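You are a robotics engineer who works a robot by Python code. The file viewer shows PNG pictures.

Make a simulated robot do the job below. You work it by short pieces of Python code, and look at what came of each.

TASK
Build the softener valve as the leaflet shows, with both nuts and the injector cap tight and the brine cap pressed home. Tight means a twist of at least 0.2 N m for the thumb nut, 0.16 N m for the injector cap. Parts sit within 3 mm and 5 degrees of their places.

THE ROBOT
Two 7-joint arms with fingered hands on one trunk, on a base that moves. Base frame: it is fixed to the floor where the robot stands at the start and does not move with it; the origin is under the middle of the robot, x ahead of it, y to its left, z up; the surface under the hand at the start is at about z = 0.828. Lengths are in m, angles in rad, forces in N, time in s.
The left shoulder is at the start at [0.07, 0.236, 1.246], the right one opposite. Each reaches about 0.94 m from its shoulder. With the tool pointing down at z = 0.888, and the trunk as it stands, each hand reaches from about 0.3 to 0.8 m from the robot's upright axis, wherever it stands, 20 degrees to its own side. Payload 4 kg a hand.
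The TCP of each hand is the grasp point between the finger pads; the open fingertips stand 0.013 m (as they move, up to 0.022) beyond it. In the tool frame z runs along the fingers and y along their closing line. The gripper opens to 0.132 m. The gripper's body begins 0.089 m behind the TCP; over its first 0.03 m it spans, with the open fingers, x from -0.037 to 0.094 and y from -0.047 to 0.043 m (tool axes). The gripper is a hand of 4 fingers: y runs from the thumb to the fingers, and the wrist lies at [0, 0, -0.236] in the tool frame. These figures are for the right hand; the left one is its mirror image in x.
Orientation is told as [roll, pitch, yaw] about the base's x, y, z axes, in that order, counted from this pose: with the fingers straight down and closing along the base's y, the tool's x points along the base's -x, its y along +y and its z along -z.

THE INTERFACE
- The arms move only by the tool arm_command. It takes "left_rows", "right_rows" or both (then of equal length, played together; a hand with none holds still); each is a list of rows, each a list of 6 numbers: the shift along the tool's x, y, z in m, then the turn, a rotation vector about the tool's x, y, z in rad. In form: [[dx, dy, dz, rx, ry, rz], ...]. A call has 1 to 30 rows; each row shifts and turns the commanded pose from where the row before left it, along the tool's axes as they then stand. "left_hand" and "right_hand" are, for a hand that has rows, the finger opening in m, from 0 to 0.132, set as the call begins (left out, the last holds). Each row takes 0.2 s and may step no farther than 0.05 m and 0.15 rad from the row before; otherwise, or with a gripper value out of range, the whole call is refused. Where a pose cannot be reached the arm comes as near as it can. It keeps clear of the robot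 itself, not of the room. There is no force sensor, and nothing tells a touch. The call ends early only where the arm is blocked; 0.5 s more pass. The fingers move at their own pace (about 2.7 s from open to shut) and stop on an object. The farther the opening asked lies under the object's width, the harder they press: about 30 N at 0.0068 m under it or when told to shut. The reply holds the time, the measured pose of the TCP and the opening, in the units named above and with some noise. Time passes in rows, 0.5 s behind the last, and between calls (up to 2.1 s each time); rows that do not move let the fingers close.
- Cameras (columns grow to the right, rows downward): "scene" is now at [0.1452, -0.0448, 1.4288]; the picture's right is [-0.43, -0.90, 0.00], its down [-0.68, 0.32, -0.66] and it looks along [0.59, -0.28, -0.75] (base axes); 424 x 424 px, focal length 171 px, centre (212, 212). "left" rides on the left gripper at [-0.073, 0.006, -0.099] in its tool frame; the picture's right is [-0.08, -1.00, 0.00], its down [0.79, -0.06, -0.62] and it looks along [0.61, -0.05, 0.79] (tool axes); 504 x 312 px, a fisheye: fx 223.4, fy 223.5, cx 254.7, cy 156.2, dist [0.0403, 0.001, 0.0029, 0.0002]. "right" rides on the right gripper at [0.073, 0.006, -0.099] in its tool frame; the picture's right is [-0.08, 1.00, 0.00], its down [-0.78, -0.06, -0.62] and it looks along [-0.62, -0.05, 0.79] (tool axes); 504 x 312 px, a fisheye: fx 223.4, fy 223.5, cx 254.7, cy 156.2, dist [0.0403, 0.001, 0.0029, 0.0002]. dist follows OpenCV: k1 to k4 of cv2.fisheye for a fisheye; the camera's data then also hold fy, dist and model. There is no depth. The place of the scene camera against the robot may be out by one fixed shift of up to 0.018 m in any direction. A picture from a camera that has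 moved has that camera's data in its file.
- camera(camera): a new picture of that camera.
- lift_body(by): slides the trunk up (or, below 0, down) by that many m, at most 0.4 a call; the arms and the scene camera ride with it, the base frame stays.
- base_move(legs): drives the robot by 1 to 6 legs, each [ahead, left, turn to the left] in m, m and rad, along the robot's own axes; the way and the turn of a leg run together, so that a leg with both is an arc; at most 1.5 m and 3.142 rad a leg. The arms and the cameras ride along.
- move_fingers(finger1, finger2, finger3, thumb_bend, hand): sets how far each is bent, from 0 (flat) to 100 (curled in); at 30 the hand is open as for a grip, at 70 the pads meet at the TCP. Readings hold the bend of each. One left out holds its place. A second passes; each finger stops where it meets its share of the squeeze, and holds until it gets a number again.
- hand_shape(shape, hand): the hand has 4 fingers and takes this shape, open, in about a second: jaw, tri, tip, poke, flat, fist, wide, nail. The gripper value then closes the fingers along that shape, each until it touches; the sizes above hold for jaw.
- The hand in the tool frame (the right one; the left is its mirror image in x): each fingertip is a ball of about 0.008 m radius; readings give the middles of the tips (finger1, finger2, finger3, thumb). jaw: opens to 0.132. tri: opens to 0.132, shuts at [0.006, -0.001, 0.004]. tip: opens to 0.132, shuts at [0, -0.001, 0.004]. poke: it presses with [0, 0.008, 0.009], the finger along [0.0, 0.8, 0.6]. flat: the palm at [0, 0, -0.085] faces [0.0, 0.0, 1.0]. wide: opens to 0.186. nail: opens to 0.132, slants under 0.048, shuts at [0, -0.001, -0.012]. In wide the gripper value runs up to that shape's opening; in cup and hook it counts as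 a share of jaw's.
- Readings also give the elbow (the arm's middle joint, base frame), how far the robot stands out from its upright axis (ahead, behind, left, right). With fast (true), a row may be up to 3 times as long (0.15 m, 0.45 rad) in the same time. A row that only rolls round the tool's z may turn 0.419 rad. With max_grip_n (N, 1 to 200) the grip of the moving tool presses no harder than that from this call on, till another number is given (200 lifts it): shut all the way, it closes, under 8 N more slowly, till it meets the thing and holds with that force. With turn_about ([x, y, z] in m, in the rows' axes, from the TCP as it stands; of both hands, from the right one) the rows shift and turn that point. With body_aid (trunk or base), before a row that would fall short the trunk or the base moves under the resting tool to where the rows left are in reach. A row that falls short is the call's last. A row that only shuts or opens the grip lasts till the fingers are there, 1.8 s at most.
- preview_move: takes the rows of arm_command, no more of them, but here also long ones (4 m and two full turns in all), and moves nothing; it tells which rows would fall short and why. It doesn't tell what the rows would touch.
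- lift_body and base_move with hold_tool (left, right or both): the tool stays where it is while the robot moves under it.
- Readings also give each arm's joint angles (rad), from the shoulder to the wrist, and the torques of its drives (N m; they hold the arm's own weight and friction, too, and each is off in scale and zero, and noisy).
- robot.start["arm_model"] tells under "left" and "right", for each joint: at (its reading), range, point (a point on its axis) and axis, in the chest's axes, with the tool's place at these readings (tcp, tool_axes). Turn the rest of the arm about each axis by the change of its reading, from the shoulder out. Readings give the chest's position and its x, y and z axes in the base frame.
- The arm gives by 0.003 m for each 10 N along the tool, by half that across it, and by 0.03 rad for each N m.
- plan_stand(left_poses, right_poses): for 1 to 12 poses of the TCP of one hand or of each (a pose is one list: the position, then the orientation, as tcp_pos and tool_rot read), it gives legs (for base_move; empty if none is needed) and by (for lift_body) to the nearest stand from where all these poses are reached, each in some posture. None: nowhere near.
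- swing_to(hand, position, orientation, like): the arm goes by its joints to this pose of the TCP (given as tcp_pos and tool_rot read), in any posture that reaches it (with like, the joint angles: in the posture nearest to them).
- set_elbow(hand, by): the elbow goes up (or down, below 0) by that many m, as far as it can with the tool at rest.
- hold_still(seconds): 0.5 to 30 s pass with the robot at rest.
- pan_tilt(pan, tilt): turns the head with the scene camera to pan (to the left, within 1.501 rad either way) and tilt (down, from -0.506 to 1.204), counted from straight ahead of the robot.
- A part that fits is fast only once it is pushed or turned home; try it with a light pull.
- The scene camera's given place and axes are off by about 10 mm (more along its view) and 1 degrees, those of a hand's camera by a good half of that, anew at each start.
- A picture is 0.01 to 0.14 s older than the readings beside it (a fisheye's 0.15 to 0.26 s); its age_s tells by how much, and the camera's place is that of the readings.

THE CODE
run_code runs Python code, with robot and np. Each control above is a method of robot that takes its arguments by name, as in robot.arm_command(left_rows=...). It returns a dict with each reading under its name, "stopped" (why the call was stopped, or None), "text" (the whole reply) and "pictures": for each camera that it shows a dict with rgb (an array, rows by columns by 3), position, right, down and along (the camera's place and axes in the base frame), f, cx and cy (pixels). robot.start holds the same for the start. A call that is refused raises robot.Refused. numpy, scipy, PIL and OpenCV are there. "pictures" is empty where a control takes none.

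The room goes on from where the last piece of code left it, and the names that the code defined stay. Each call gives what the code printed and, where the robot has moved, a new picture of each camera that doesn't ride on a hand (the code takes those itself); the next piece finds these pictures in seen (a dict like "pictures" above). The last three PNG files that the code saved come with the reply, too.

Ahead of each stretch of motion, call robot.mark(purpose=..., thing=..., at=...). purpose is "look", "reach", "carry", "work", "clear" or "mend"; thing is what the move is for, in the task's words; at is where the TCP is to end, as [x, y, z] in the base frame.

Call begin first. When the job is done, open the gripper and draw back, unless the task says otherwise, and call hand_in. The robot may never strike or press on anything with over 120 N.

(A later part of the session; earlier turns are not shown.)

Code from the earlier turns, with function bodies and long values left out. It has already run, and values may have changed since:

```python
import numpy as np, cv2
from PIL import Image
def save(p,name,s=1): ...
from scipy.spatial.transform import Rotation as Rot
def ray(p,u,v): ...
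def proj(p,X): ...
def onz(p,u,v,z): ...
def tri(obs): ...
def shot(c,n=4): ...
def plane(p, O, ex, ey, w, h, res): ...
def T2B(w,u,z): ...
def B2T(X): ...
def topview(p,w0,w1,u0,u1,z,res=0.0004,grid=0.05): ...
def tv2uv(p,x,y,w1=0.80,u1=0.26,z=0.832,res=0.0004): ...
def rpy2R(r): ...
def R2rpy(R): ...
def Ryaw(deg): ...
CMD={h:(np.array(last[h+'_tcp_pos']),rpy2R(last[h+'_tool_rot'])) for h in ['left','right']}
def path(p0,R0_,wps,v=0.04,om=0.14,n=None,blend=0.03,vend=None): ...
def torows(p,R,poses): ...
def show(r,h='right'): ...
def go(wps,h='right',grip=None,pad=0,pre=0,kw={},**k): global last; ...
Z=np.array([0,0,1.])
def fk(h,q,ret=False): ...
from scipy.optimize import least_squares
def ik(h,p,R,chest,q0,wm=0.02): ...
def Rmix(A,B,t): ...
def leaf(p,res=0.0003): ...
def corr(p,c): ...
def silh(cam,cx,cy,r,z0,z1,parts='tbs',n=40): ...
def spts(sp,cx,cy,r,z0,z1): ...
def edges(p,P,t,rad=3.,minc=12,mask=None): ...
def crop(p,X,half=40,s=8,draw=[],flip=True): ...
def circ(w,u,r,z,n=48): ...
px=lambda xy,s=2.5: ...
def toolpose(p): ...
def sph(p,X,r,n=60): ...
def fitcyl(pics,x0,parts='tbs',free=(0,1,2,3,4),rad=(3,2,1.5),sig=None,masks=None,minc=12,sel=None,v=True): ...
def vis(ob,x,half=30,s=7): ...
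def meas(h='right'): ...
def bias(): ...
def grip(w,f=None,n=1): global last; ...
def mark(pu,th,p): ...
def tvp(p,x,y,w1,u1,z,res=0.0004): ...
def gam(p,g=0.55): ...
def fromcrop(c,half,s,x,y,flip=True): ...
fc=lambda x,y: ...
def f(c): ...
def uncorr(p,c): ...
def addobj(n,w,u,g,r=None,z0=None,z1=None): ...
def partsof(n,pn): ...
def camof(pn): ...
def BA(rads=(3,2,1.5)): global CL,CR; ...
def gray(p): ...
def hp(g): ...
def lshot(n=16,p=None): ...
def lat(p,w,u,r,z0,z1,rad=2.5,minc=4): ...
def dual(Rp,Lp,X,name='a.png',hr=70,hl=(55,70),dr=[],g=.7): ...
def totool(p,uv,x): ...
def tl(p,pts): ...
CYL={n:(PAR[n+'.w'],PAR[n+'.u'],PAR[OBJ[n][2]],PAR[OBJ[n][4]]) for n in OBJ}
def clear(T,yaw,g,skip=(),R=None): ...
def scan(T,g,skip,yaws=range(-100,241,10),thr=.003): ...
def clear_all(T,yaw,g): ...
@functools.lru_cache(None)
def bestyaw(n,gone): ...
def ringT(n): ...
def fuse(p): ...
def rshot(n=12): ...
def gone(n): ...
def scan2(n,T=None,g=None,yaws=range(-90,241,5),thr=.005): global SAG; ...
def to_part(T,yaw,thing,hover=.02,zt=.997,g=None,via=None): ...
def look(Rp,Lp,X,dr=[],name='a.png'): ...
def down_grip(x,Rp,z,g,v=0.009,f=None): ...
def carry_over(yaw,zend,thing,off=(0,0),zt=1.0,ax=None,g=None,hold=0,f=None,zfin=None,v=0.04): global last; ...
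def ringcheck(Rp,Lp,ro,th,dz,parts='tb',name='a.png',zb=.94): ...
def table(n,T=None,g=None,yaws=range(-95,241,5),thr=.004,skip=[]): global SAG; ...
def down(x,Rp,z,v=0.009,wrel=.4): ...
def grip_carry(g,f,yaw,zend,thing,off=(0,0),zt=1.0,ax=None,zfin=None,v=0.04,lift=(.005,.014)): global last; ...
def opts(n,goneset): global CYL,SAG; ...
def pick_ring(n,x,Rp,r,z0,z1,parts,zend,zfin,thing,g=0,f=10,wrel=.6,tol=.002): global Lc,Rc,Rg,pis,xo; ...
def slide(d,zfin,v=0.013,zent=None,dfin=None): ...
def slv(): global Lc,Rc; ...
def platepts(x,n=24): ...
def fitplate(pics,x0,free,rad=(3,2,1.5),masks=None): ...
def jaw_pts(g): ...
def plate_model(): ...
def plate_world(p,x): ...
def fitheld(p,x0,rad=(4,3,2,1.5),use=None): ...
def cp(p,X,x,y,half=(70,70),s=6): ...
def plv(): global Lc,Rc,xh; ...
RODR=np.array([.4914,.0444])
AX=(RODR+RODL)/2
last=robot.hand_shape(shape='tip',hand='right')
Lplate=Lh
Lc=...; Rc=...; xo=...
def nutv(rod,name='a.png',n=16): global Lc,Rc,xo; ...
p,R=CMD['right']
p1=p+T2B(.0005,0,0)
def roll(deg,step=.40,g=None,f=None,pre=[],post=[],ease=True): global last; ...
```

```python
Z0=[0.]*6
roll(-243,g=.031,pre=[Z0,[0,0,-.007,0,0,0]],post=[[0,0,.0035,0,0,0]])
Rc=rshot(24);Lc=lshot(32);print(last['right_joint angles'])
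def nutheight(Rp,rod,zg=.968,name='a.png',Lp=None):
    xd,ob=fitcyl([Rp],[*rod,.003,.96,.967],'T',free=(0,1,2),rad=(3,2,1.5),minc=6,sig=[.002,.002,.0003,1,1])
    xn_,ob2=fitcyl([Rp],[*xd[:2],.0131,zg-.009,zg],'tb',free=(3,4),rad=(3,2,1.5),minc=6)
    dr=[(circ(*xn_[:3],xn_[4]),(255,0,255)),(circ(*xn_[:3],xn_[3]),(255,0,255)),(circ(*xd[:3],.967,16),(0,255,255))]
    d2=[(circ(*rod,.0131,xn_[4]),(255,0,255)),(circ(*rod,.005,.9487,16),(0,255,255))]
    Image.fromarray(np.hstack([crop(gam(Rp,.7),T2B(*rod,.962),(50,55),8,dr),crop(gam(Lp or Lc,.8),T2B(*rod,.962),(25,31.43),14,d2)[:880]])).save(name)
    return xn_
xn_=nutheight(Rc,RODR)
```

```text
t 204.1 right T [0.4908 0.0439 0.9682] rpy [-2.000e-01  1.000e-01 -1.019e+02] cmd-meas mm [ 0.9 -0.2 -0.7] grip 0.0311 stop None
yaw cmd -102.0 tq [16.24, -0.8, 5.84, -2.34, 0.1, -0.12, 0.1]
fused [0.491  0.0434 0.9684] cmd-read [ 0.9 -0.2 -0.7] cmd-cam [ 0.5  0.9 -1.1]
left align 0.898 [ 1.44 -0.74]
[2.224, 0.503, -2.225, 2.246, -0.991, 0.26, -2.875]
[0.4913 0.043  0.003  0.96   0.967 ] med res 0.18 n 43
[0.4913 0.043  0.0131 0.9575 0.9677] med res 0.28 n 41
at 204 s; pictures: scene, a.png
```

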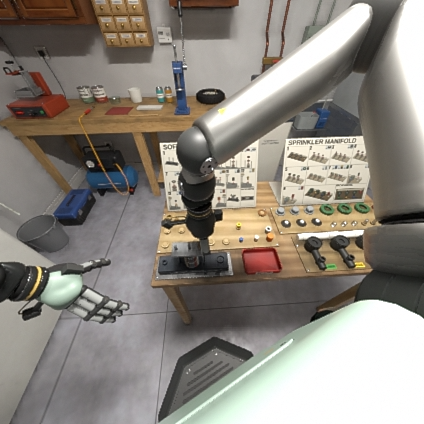

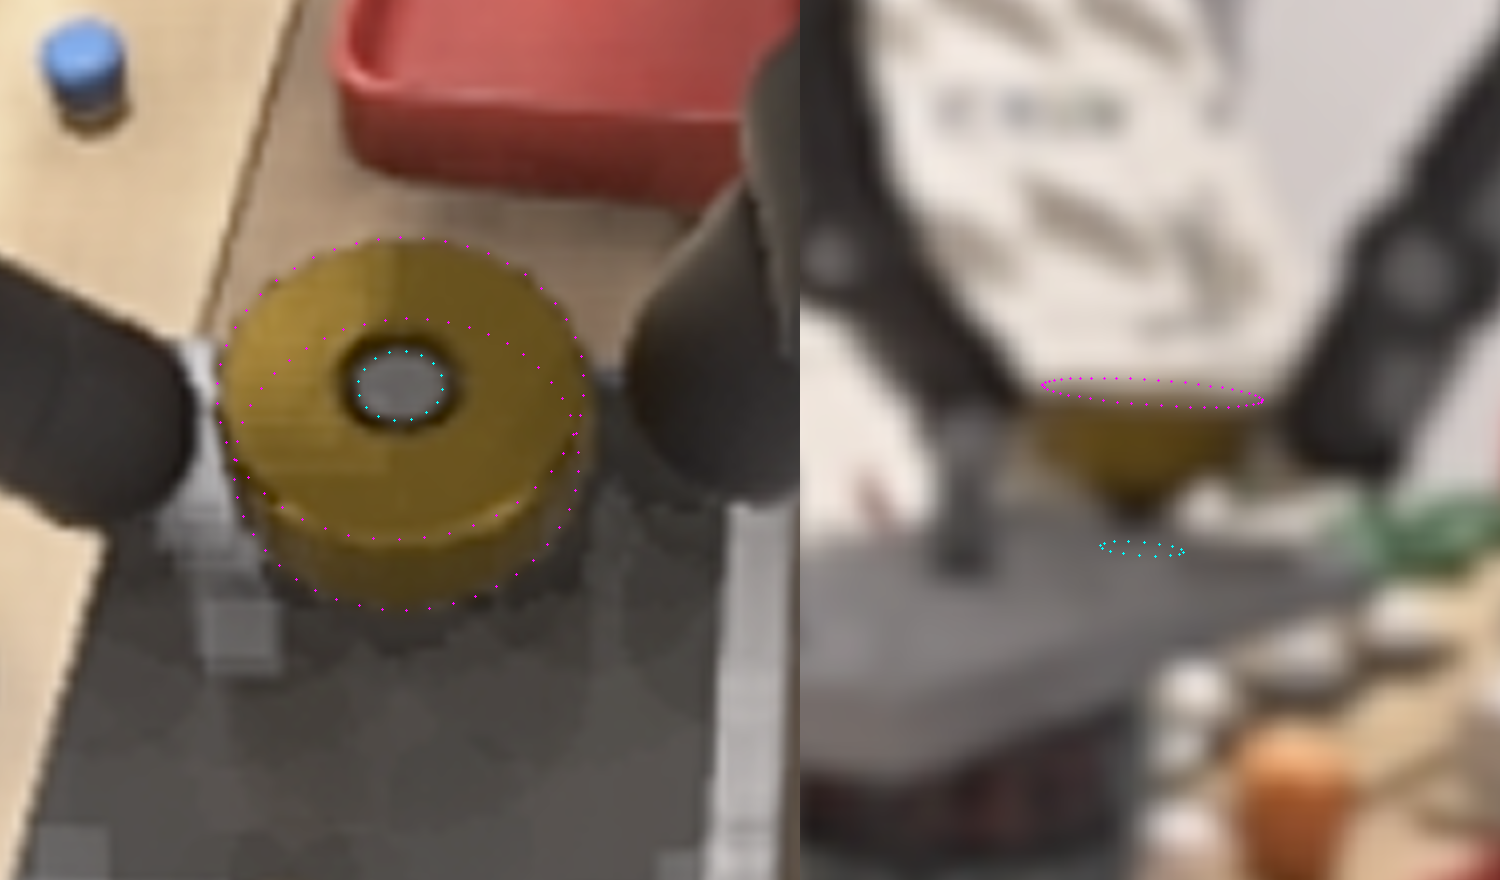

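```python
def stroke(deg=245,f=20,dz=0.0):
    roll(deg,g=0.0,f=f,pre=[Z0]+([[0,0,dz,0,0,0]] if dz else []))
def back(deg=245,dz=0.0,up=.005):
    roll(-deg,g=.031,pre=[Z0,[0,0,-up,0,0,0]],post=[[0,0,up+dz,0,0,0]])
stroke(245,20,dz=.001)
Rq=rshot(8);print(last['right_fingertips'][1],last['right_fingertips'][3])
back(245,dz=.0005)
Rc=rshot(24);Lc=lshot(32)
xn_=nutheight(Rc,RODR,.9665)
```

```text
t 208.0 right T [0.4909 0.0439 0.9671] rpy [ 0.1  0.2 12.7] cmd-meas mm [ 0.8 -0.2 -0.6] grip 0.0221 stop None
yaw cmd 13.0 tq [15.62, -1.24, 6.36, -1.78, -0.22, 0.32, 0.17]
fused [0.4913 0.0436 0.9675] cmd-read [ 0.8 -0.2 -0.6] cmd-cam [ 0.   0.5 -1.4]
[0.0007, 0.019, 0.0059] [0.0, -0.0187, 0.0033]
t 212.2 right T [0.4916 0.0437 0.9665] rpy [ 1.00e-01 -3.00e-01 -1.02e+02] cmd-meas mm [ 0.1  0.  -0.5] grip 0.0309 stop None
yaw cmd -102.0 tq [17.09, -1.44, 6.4, -2.82, 0.02, -0.09, 0.16]
fused [0.4919 0.0428 0.9669] cmd-read [ 0.1  0.  -0.5] cmd-cam [-0.4  1.8 -1.3]
left align 0.893 [ 1.47 -0.78]
[0.4919 0.0449 0.0029 0.96   0.967 ] med res 0.07 n 43
[0.4919 0.0449 0.0131 0.9571 0.9666] med res 0.24 n 42
at 212 s; pictures: scene, a.png
```

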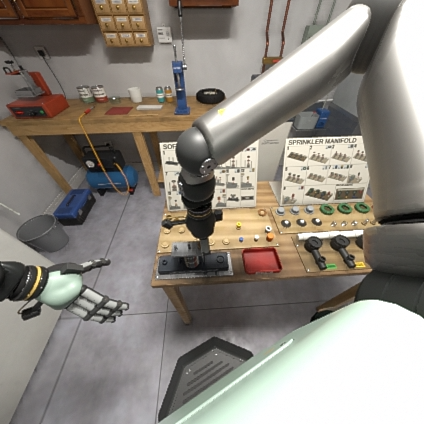

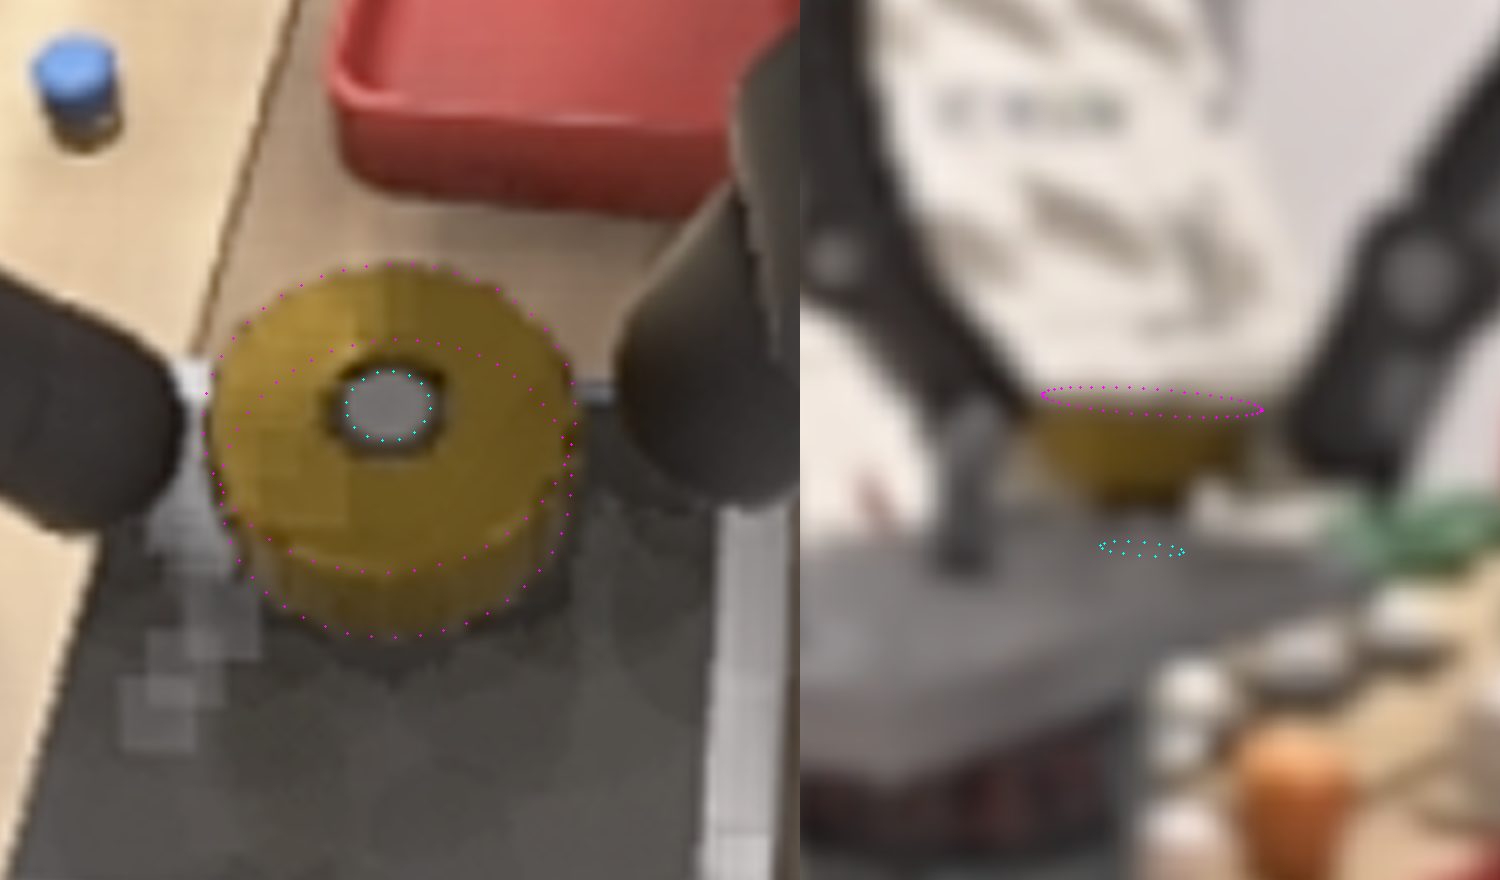

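```python
zn=.9666
for i in range(2):
    stroke(245,20,dz=.0007)
    tq=last['right_joint torques'][6];print('   end torque',tq,last['right_fingertips'][1],last['right_fingertips'][3])
    if tq>.33 or tq<-.15: break
    back(245,dz=.0004)
    Rc=rshot(24);Lc=lshot(32)
    xn_=nutheight(Rc,RODR,zn-.001);zn=xn_[4]
```

```text
t 216.0 right T [0.4921 0.0453 0.9673] rpy [-0.1  0.1 12.9] cmd-meas mm [-0.4 -1.5 -2. ] grip 0.0227 stop None
yaw cmd 13.0 tq [16.91, -0.89, 7.55, -2.14, -0.15, 0.3, 0.12]
   end torque 0.12 [0.0, 0.0184, 0.0057] [-0.0011, -0.0206, 0.0026]
t 220.2 right T [0.491  0.0445 0.9658] rpy [  -0.2   -0.2 -102. ] cmd-meas mm [ 0.7 -0.8 -0.9] grip 0.0311 stop None
yaw cmd -102.0 tq [16.75, -1.15, 6.06, -2.46, -0.01, -0.06, 0.1]
fused [0.4913 0.044  0.9658] cmd-read [ 0.7 -0.8 -0.9] cmd-cam [ 0.2  0.2 -1. ]
left align 0.905 [ 1.44 -0.7 ]
[0.4911 0.0456 0.003  0.96   0.967 ] med res 0.18 n 43
[0.4911 0.0456 0.0131 0.9566 0.966 ] med res 0.24 n 42
t 224.1 right T [0.4924 0.045  0.9651] rpy [-0.1  0.1 12.6] cmd-meas mm [-0.7 -1.2 -0.9] grip 0.0231 stop None
yaw cmd 13.0 tq [17.06, -0.61, 6.17, -1.51, -0.73, 0.41, 0.15]
   end torque 0.15 [-0.0002, 0.018, 0.0056] [0.0002, -0.0194, 0.0028]
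t 228.1 right T [0.4924 0.0444 0.9652] rpy [ 2.000e-01  1.000e-01 -1.019e+02] cmd-meas mm [-0.7 -0.7 -1.4] grip 0.0292 stop None
yaw cmd -102.0 tq [15.86, -1.95, 5.8, -2.78, -0.03, -0.08, 0.07]
fused [0.4924 0.0436 0.9654] cmd-read [-0.7 -0.7 -1.4] cmd-cam [-0.7  0.9 -1.9]
left align 0.901 [ 1.41 -0.74]
[0.4919 0.0443 0.003  0.96   0.967 ] med res 0.05 n 43
[0.4919 0.0443 0.0131 0.9549 0.9653] med res 0.28 n 42
at 228 s; pictures: scene, a.png
```

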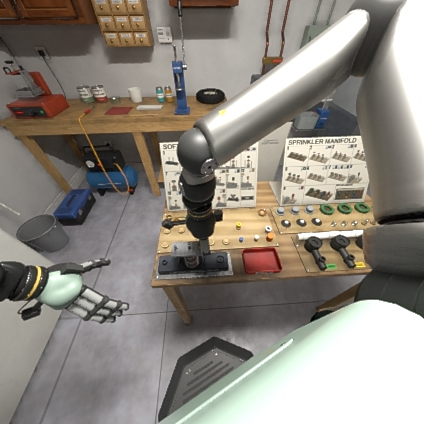

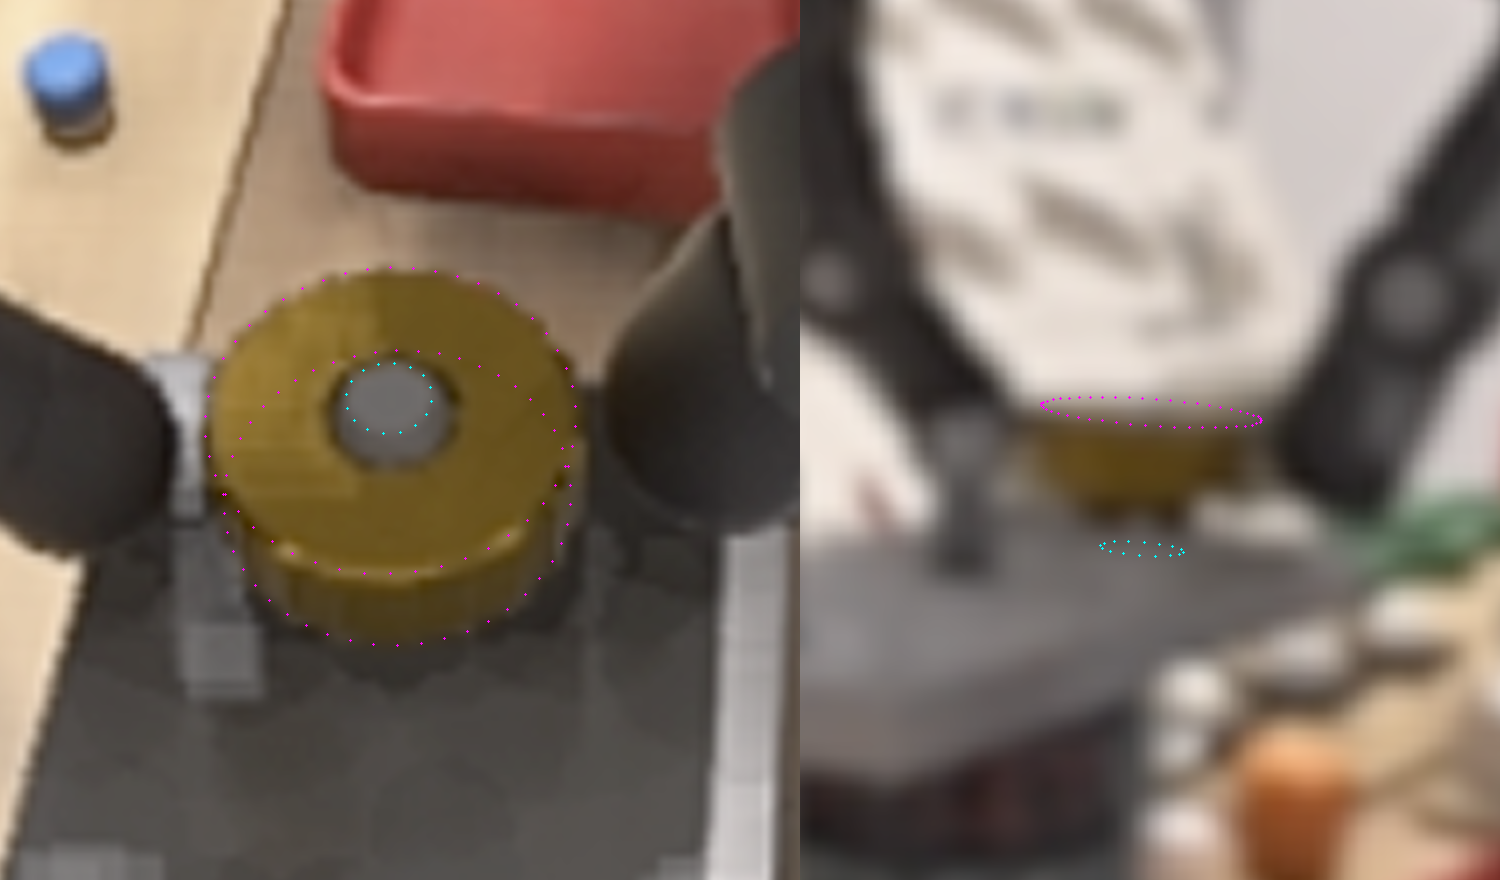

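```python
def rundown(rod,n,deg=245,f=20):
    global Rc,Lc,zn
    for i in range(n):
        zc=CMD['right'][0][2]
        stroke(deg,f,dz=.0005 if zc>.9618 else 0)
        tq=last['right_joint torques'][6];print('   end torque',tq,last['right_fingertips'][1],last['right_fingertips'][3])
        if tq>.30 or tq<-.15:
            nutv(rod);return True
        back(deg,dz=.0003 if zc>.9618 else 0)
        Rc=rshot(24);Lc=lshot(24)
        xn_=nutheight(Rc,rod,zn-.0008);zn=xn_[4]
rundown(RODR,3)
```

```text
t 231.6 right T [0.4911 0.0445 0.9642] rpy [ 0.  -0.1 12.8] cmd-meas mm [ 0.6 -0.7 -0.9] grip 0.0207 stop None
yaw cmd 13.0 tq [16.42, -0.66, 6.55, -0.76, -0.76, 0.33, 0.07]
   end torque 0.07 [-0.0002, 0.0183, 0.0054] [0.0003, -0.0192, 0.0034]
t 235.8 right T [0.492  0.0429 0.9639] rpy [   0.    -0.2 -101.8] cmd-meas mm [-0.3  0.9 -0.9] grip 0.0304 stop None
yaw cmd -102.0 tq [16.46, -0.84, 5.94, -2.39, 0.05, -0.08, 0.08]
fused [0.492  0.0423 0.9643] cmd-read [-0.3  0.9 -0.9] cmd-cam [-0.3  2.1 -1.6]
left align 0.908 [ 1.51 -0.75]
[0.4912 0.0455 0.0039 0.96   0.967 ] med res 0.26 n 43
[0.4912 0.0455 0.0131 0.9577 0.9663] med res 0.25 n 41
t 239.7 right T [0.4909 0.0455 0.9646] rpy [ 0.3 -0.2 12.9] cmd-meas mm [ 0.8 -1.7 -2.1] grip 0.0214 stop None
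yaw cmd 13.0 tq [16.62, -0.32, 6.93, -1.36, -0.66, 0.34, 0.17]
   end torque 0.17 [-0.0002, 0.0179, 0.0056] [-0.0001, -0.0199, 0.0025]
t 243.8 right T [0.4888 0.0438 0.9634] rpy [ 0.00e+00 -1.00e-01 -1.02e+02] cmd-meas mm [ 2.9 -0.  -1.2] grip 0.0318 stop None
yaw cmd -102.0 tq [16.6, -1.3, 5.84, -2.3, 0.07, -0.15, 0.17]
fused [0.49   0.0433 0.9634] cmd-read [ 2.9 -0.  -1.2] cmd-cam [ 0.6  1.  -1.2]
left align 0.902 [ 1.51 -0.81]
[0.4901 0.0456 0.003  0.96   0.967 ] med res 0.02 n 33
[0.4901 0.0456 0.0131 0.9539 0.9634] med res 0.3 n 42
t 247.7 right T [0.4921 0.0429 0.9623] rpy [-0.2 -0.2 13.2] cmd-meas mm [-0.5  0.8 -0.6] grip 0.0221 stop None
yaw cmd 13.0 tq [15.42, -0.88, 6.68, -1.52, 0.16, 0.3, 0.11]
   end torque 0.11 [0.0, 0.0189, 0.0056] [0.0003, -0.019, 0.0031]
t 251.9 right T [0.4916 0.0429 0.9627] rpy [   0.    -0.2 -102.2] cmd-meas mm [ 0.1  0.8 -1.3] grip 0.0308 stop None
yaw cmd -102.0 tq [16.21, -1.02, 6.23, -2.51, 0.1, -0.06, 0.13]
fused [0.4917 0.0429 0.9629] cmd-read [ 0.1  0.8 -1.3] cmd-cam [-0.1  0.9 -1.6]
left align 0.907 [ 1.44 -0.76]
[0.4922 0.0441 0.003  0.96   0.967 ] med res 0.22 n 38
[0.4922 0.0441 0.0131 0.953  0.9628] med res 0.27 n 38
at 252 s; pictures: scene, a.png
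```

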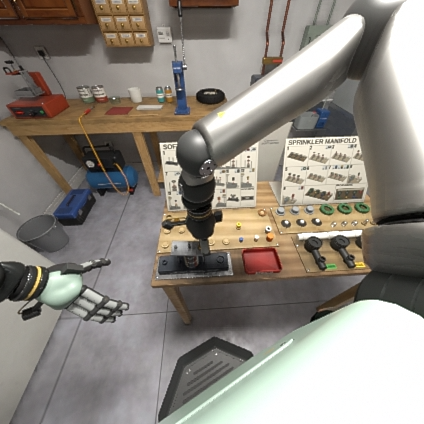

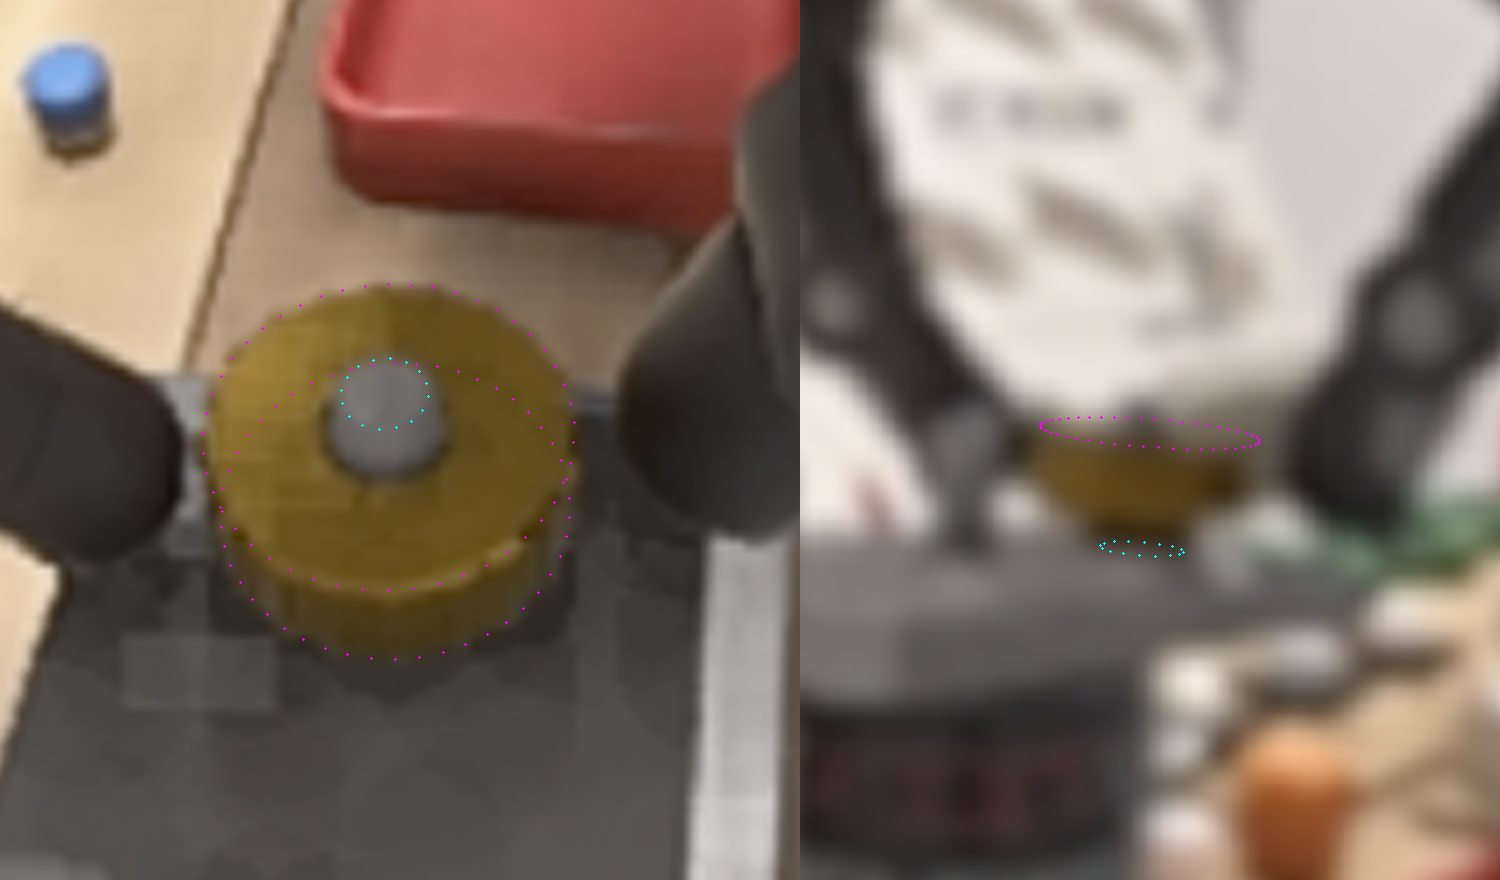

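```python
Lc=lshot(40)
pl0=platepts([*AX,np.radians(88.9),.1124,.0496,.9487])[0]
Image.fromarray(np.vstack([crop(gam(Lc,.8),T2B(*AX,.945),(60,32),12,[(pl0,(255,0,255))]),crop(gam(Lplate,.8),T2B(*AX,.945),(60,32),12,[(pl0,(255,0,255))])])).save('a.png')
Image.fromarray(crop(gam(Rc,.7),(252,110),(150,110),4,[(pl0,(255,0,255))])).save('b.png')
print(last['right_fingertips'])
```

```text
left align 0.907 [ 1.44 -0.76]
[[0.0225, 0.0994, -0.0088], [-0.0003, 0.0239, 0.0043], [-0.0235, 0.1024, -0.0122], [0.0003, -0.0248, 0.0028]]
at 252 s; pictures: a.png, b.png
```

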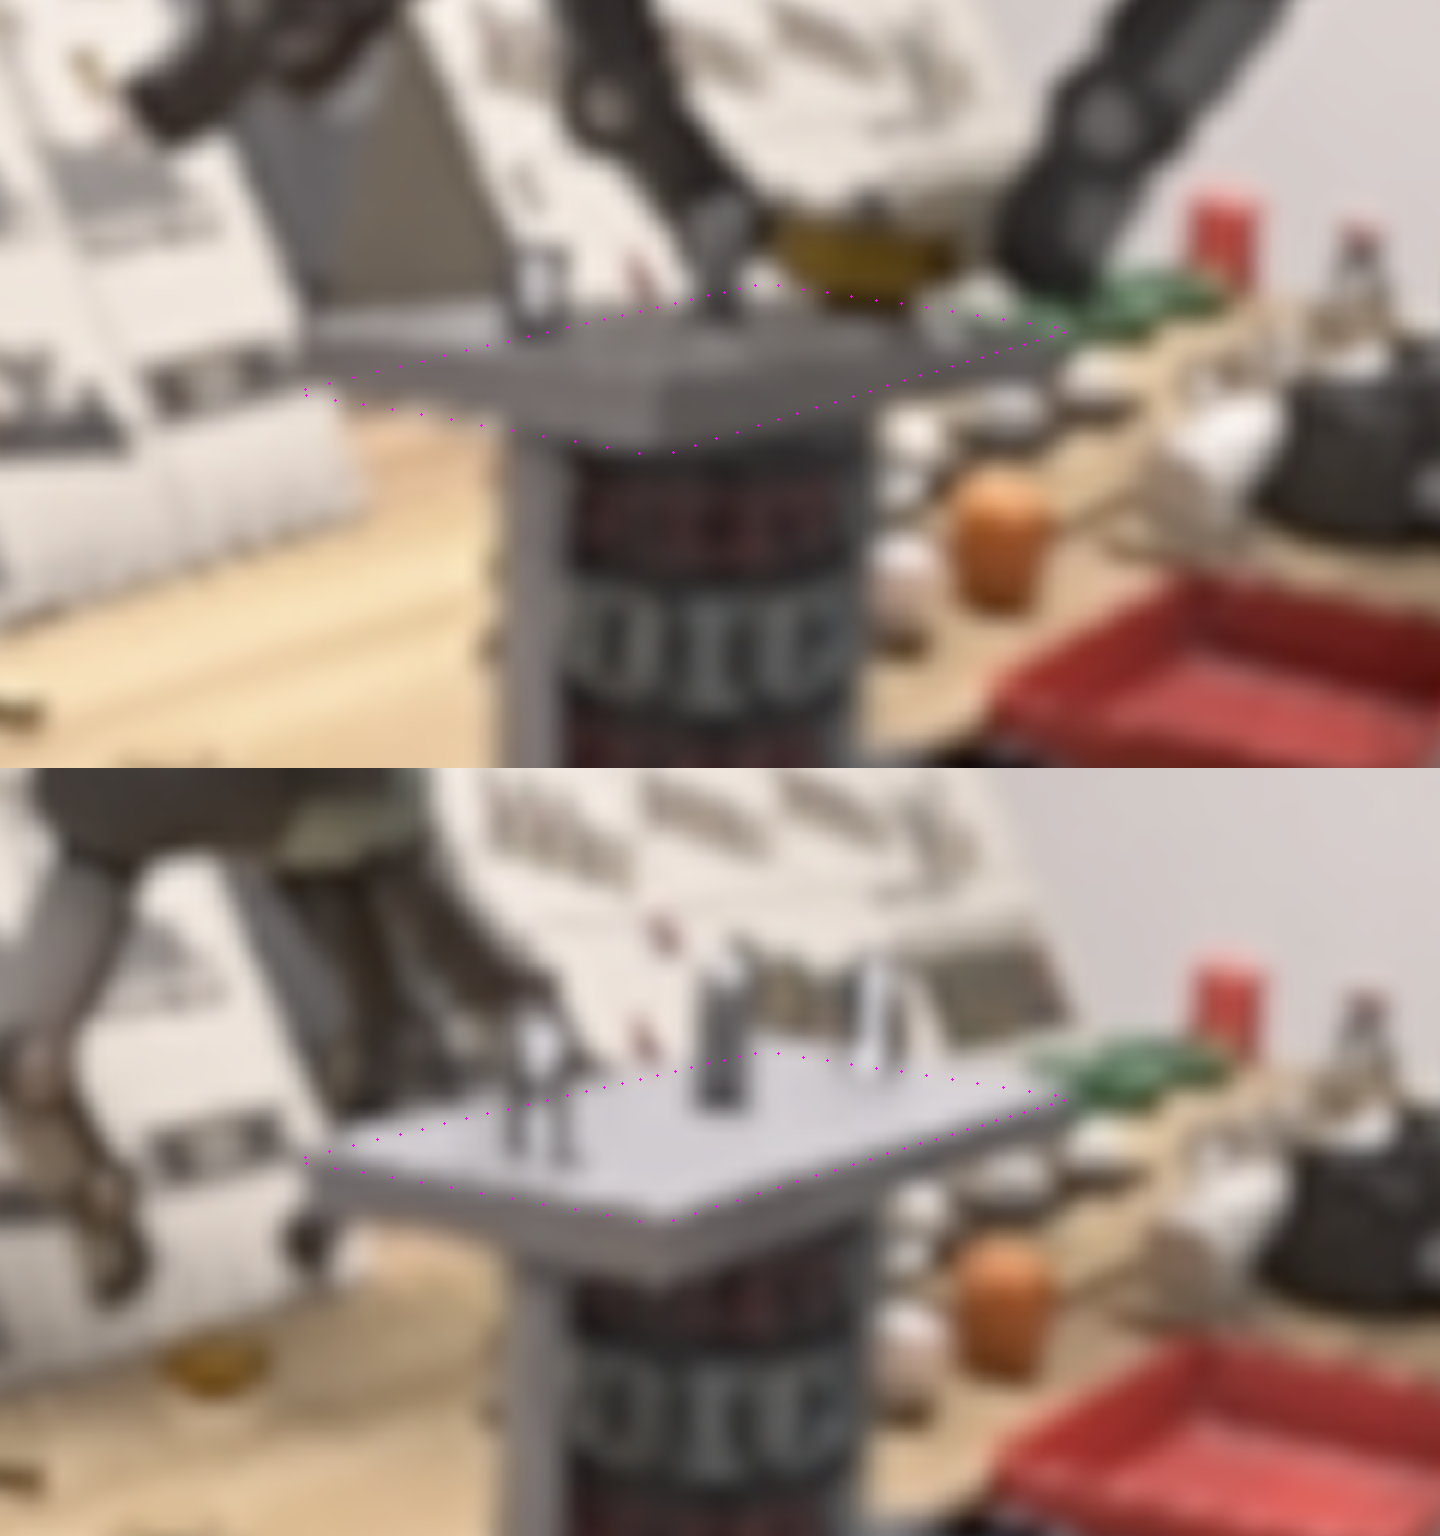

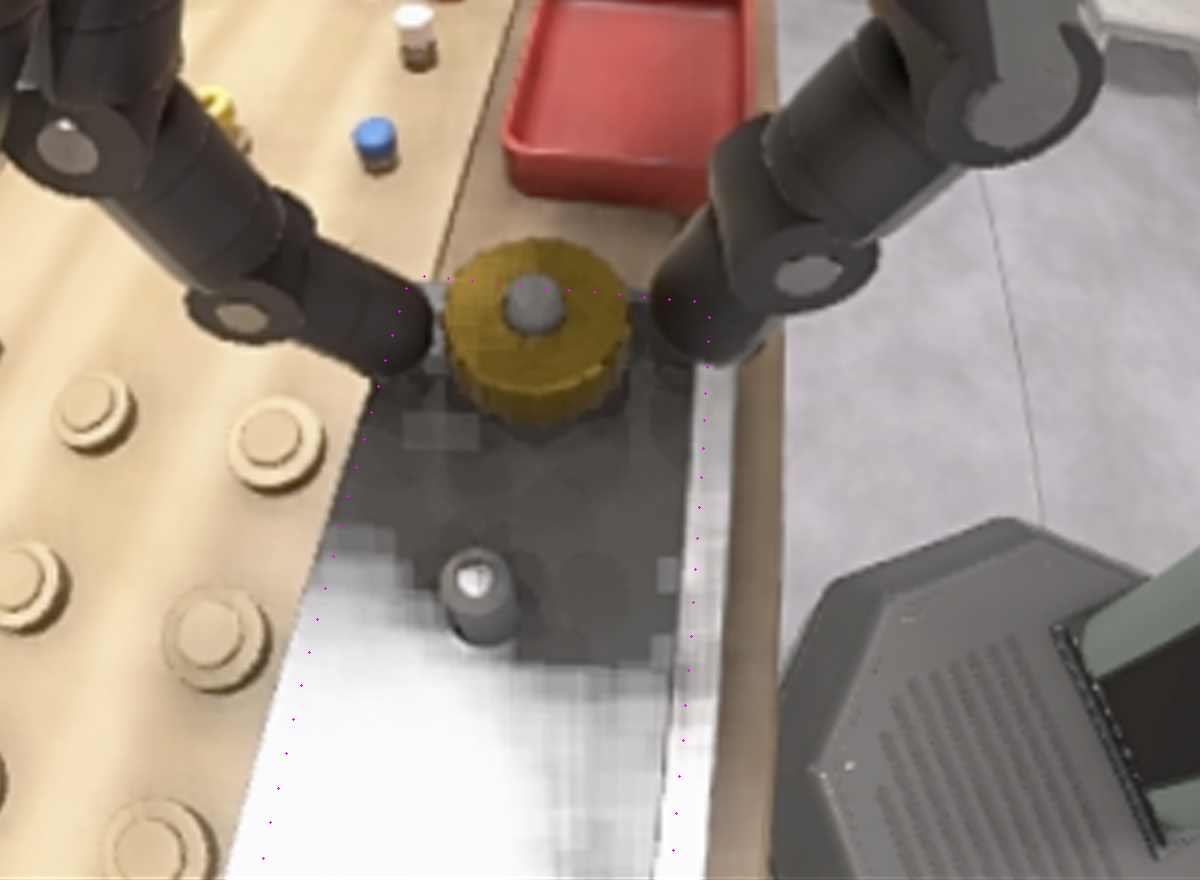

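```python
mark('mend','thumb nut',T2B(*RODR,.963))
roll(243,pre=[[0,0,-.005,0,0,0]],post=[[0,0,.004,0,0,0]])
roll(-235,g=0.0,f=20,pre=[Z0])
Rc=rshot(16);Lc=lshot(40)
def platetilt(Lp,Rp=None,name='a.png'):
    x=np.zeros(3);P0,t0=platepts([*AX,np.radians(88.9),.1124,.0496,.9487],30);T0=B2T(P0)
    sel=((T0[:,1]>AX[1]+.052)|((T0[:,0]<AX[0]-.02)&(T0[:,1]>AX[1]-.02)))
    Pb=P0[sel]-[0,0,.006];tb=t0[sel];Tb=B2T(Pb)
    def m(y): return Pb+np.outer(y[0]+y[1]*(Tb[:,1]-AX[1]),Z)
    for rd in(6,3,2):
        e,nn,ok=edges(Lp,m(x),tb,rd,4)
        s=least_squares(lambda y:np.r_[((proj(Lp,m(y))-e)*nn).sum(1)[ok],(y[0]-abs(y[1])*.024)/.001],x[:2],loss='cauchy',f_scale=.4,x_scale=[1e-3,.02]);x[:2]=s.x
    print('plate dz mm %.1f tilt deg %.1f'%(x[0]*1e3,np.degrees(x[1])))
    Image.fromarray(np.vstack([crop(gam(Lp,.8),T2B(*AX,.945),(60,28),12,[(pl0,(255,0,255)),(m(x),(0,255,0))]),crop(gam(Lplate,.8),T2B(*AX,.945),(60,28),12,[(pl0,(255,0,255))])])).save(name)
platetilt(Lplate);platetilt(Lc)
```

```text
t 255.0 right T [0.4918 0.043  0.9648] rpy [ 0.1  0.1 15. ] cmd-meas mm [-0.1  0.7 -2.4] grip 0.0308 stop None
yaw cmd 15.0 tq [17.08, -1.88, 7.63, -1.28, 0.2, -0.01, 0.1]
t 258.7 right T [0.4918 0.0457 0.9633] rpy [ 1.000e-01 -3.000e-01 -1.097e+02] cmd-meas mm [-0.1 -2.  -0.9] grip 0.0218 stop None
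yaw cmd -110.0 tq [16.18, -1.35, 4.49, -2.32, -0.61, 0.17, -0.01]
fused [0.4922 0.0444 0.9637] cmd-read [-0.1 -2.  -0.9] cmd-cam [-0.9  0.7 -1.6]
left align 0.916 [ 1.38 -0.56]
plate dz mm 0.5 tilt deg -0.9
plate dz mm 1.0 tilt deg -1.0
at 259 s; pictures: scene, a.png
```

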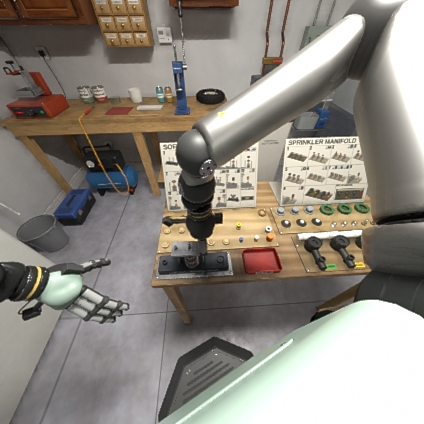

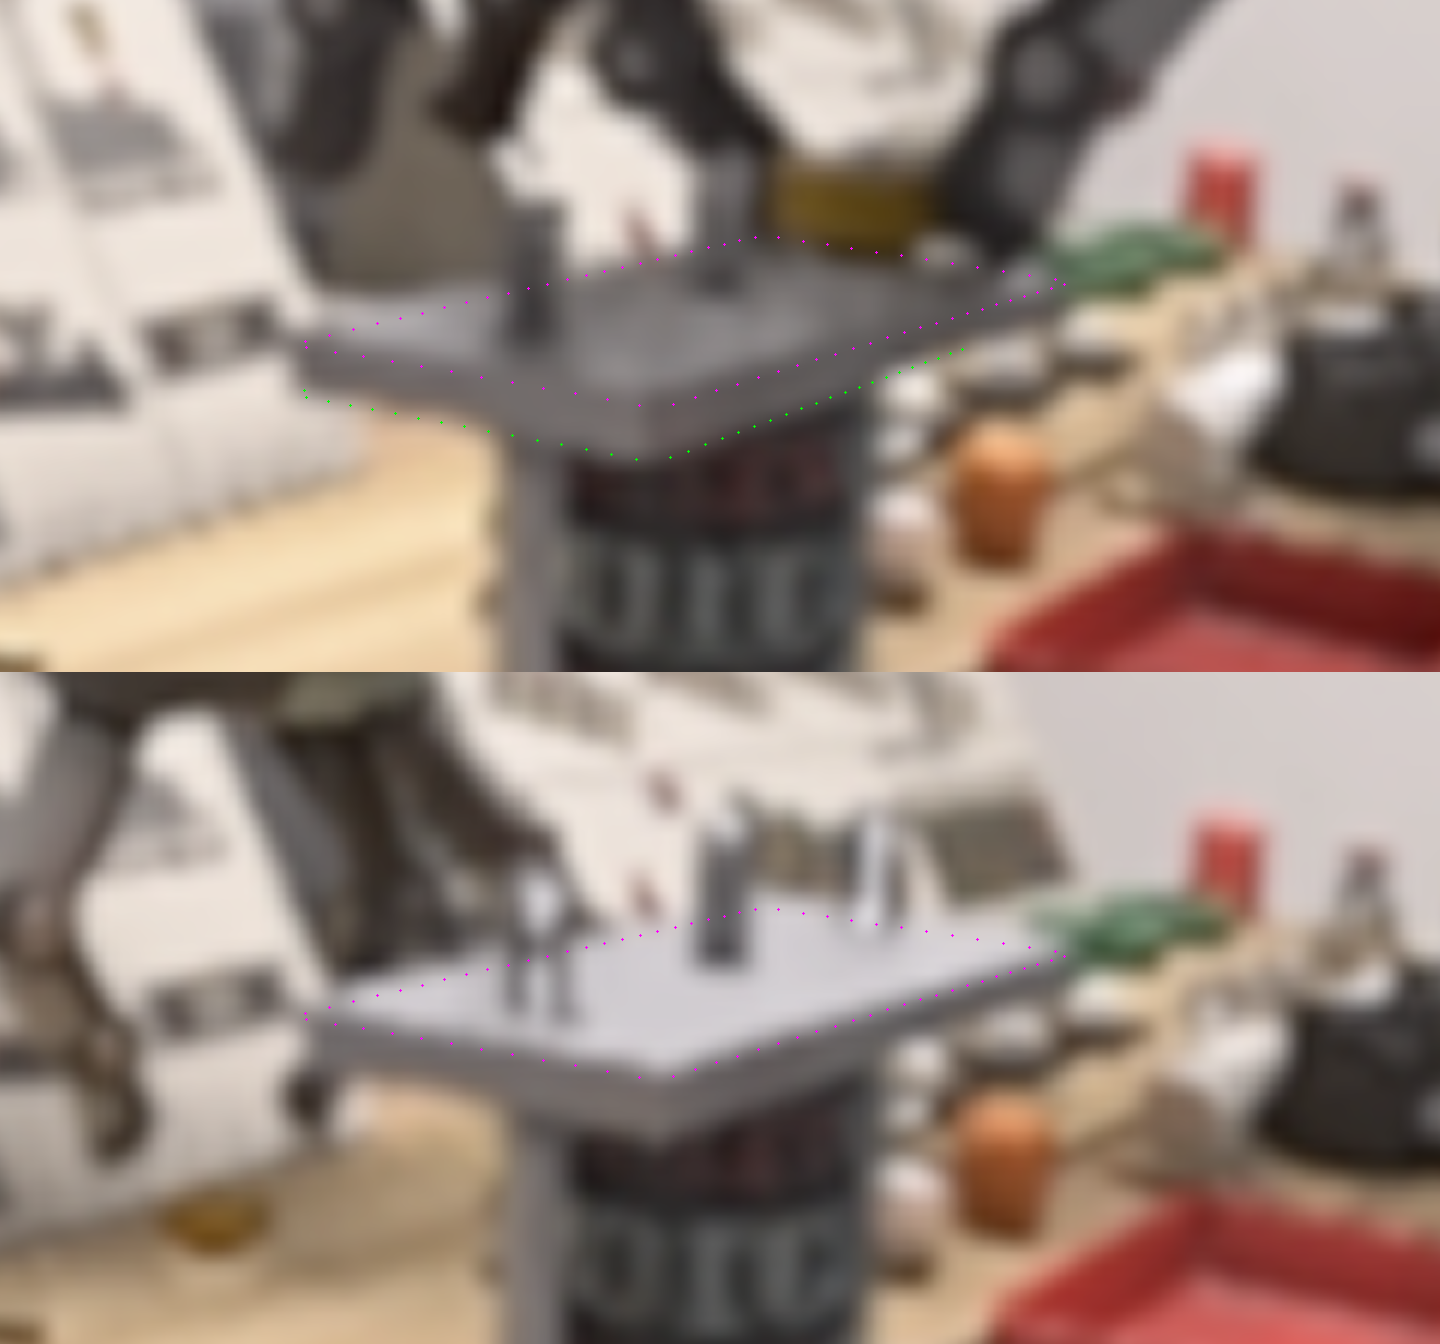

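```python
CYL['nutR']=(*RODR,.0132,.964);CYL['nutL']=(.6978,.155,.0132,.843)
table('nutL',np.array([.6978,.155,.8437]),.034,range(90,141,5),.002)
```

```text
nutL 110:3 white1/-10 white2 | 115:4 white1/-9 white2 | 120:5 white2/-7 white2 | 125:6 white2/-1 white2 | 130:3 cap/-2 white2
at 259 s; pictures: none, as the robot has not moved
```

```python
mark('clear','thumb nut',CMD['right'][0])
grip(0.034,n=1)
T=np.array([.6978,.155,.8437])
to_part(T,119,'thumb nut',zt=1.005,hover=.022)
Rh=rshot(16);Lh=lshot(32)
x,ob=fitcyl([Rh],[*T[:2],.013,.833,.843],'T',free=(0,1,2),sig=[.003,.003,.0005,1,1])
look(Rh,Lh,T2B(*T),[(circ(x[0],x[1],x[2],x[4]),(255,0,255)),(circ(x[0],x[1],x[2],x[3]),(0,255,255))])
platetilt(Lh,name='b.png')
```

```text
t 260.2 right T [0.4916 0.0435 0.9644] rpy [ 1.0e-01 -2.0e-01 -1.1e+02] cmd-meas mm [ 0.1  0.3 -2. ] grip 0.0351 stop None
[0.0001, 0.0251, 0.0055] [-0.0004, -0.0272, 0.0029]
t 265.1 right T [0.6984 0.1545 0.8646] rpy [ 1.00e-01 -1.00e-01  1.19e+02] cmd-meas mm [ 0.2  0.3 -0.9] grip 0.0351 stop None
fused [0.6984 0.1543 0.8649] cmd-read [ 0.2  0.3 -0.9] cmd-cam [ 0.1  0.7 -1.5]
left align 0.969 [ 1.52 -0.47]
[0.6978 0.155  0.013  0.833  0.843 ] med res 0.0 n 3
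plate dz mm 0.7 tilt deg -0.4
at 265 s; pictures: scene, a.png, b.png
```

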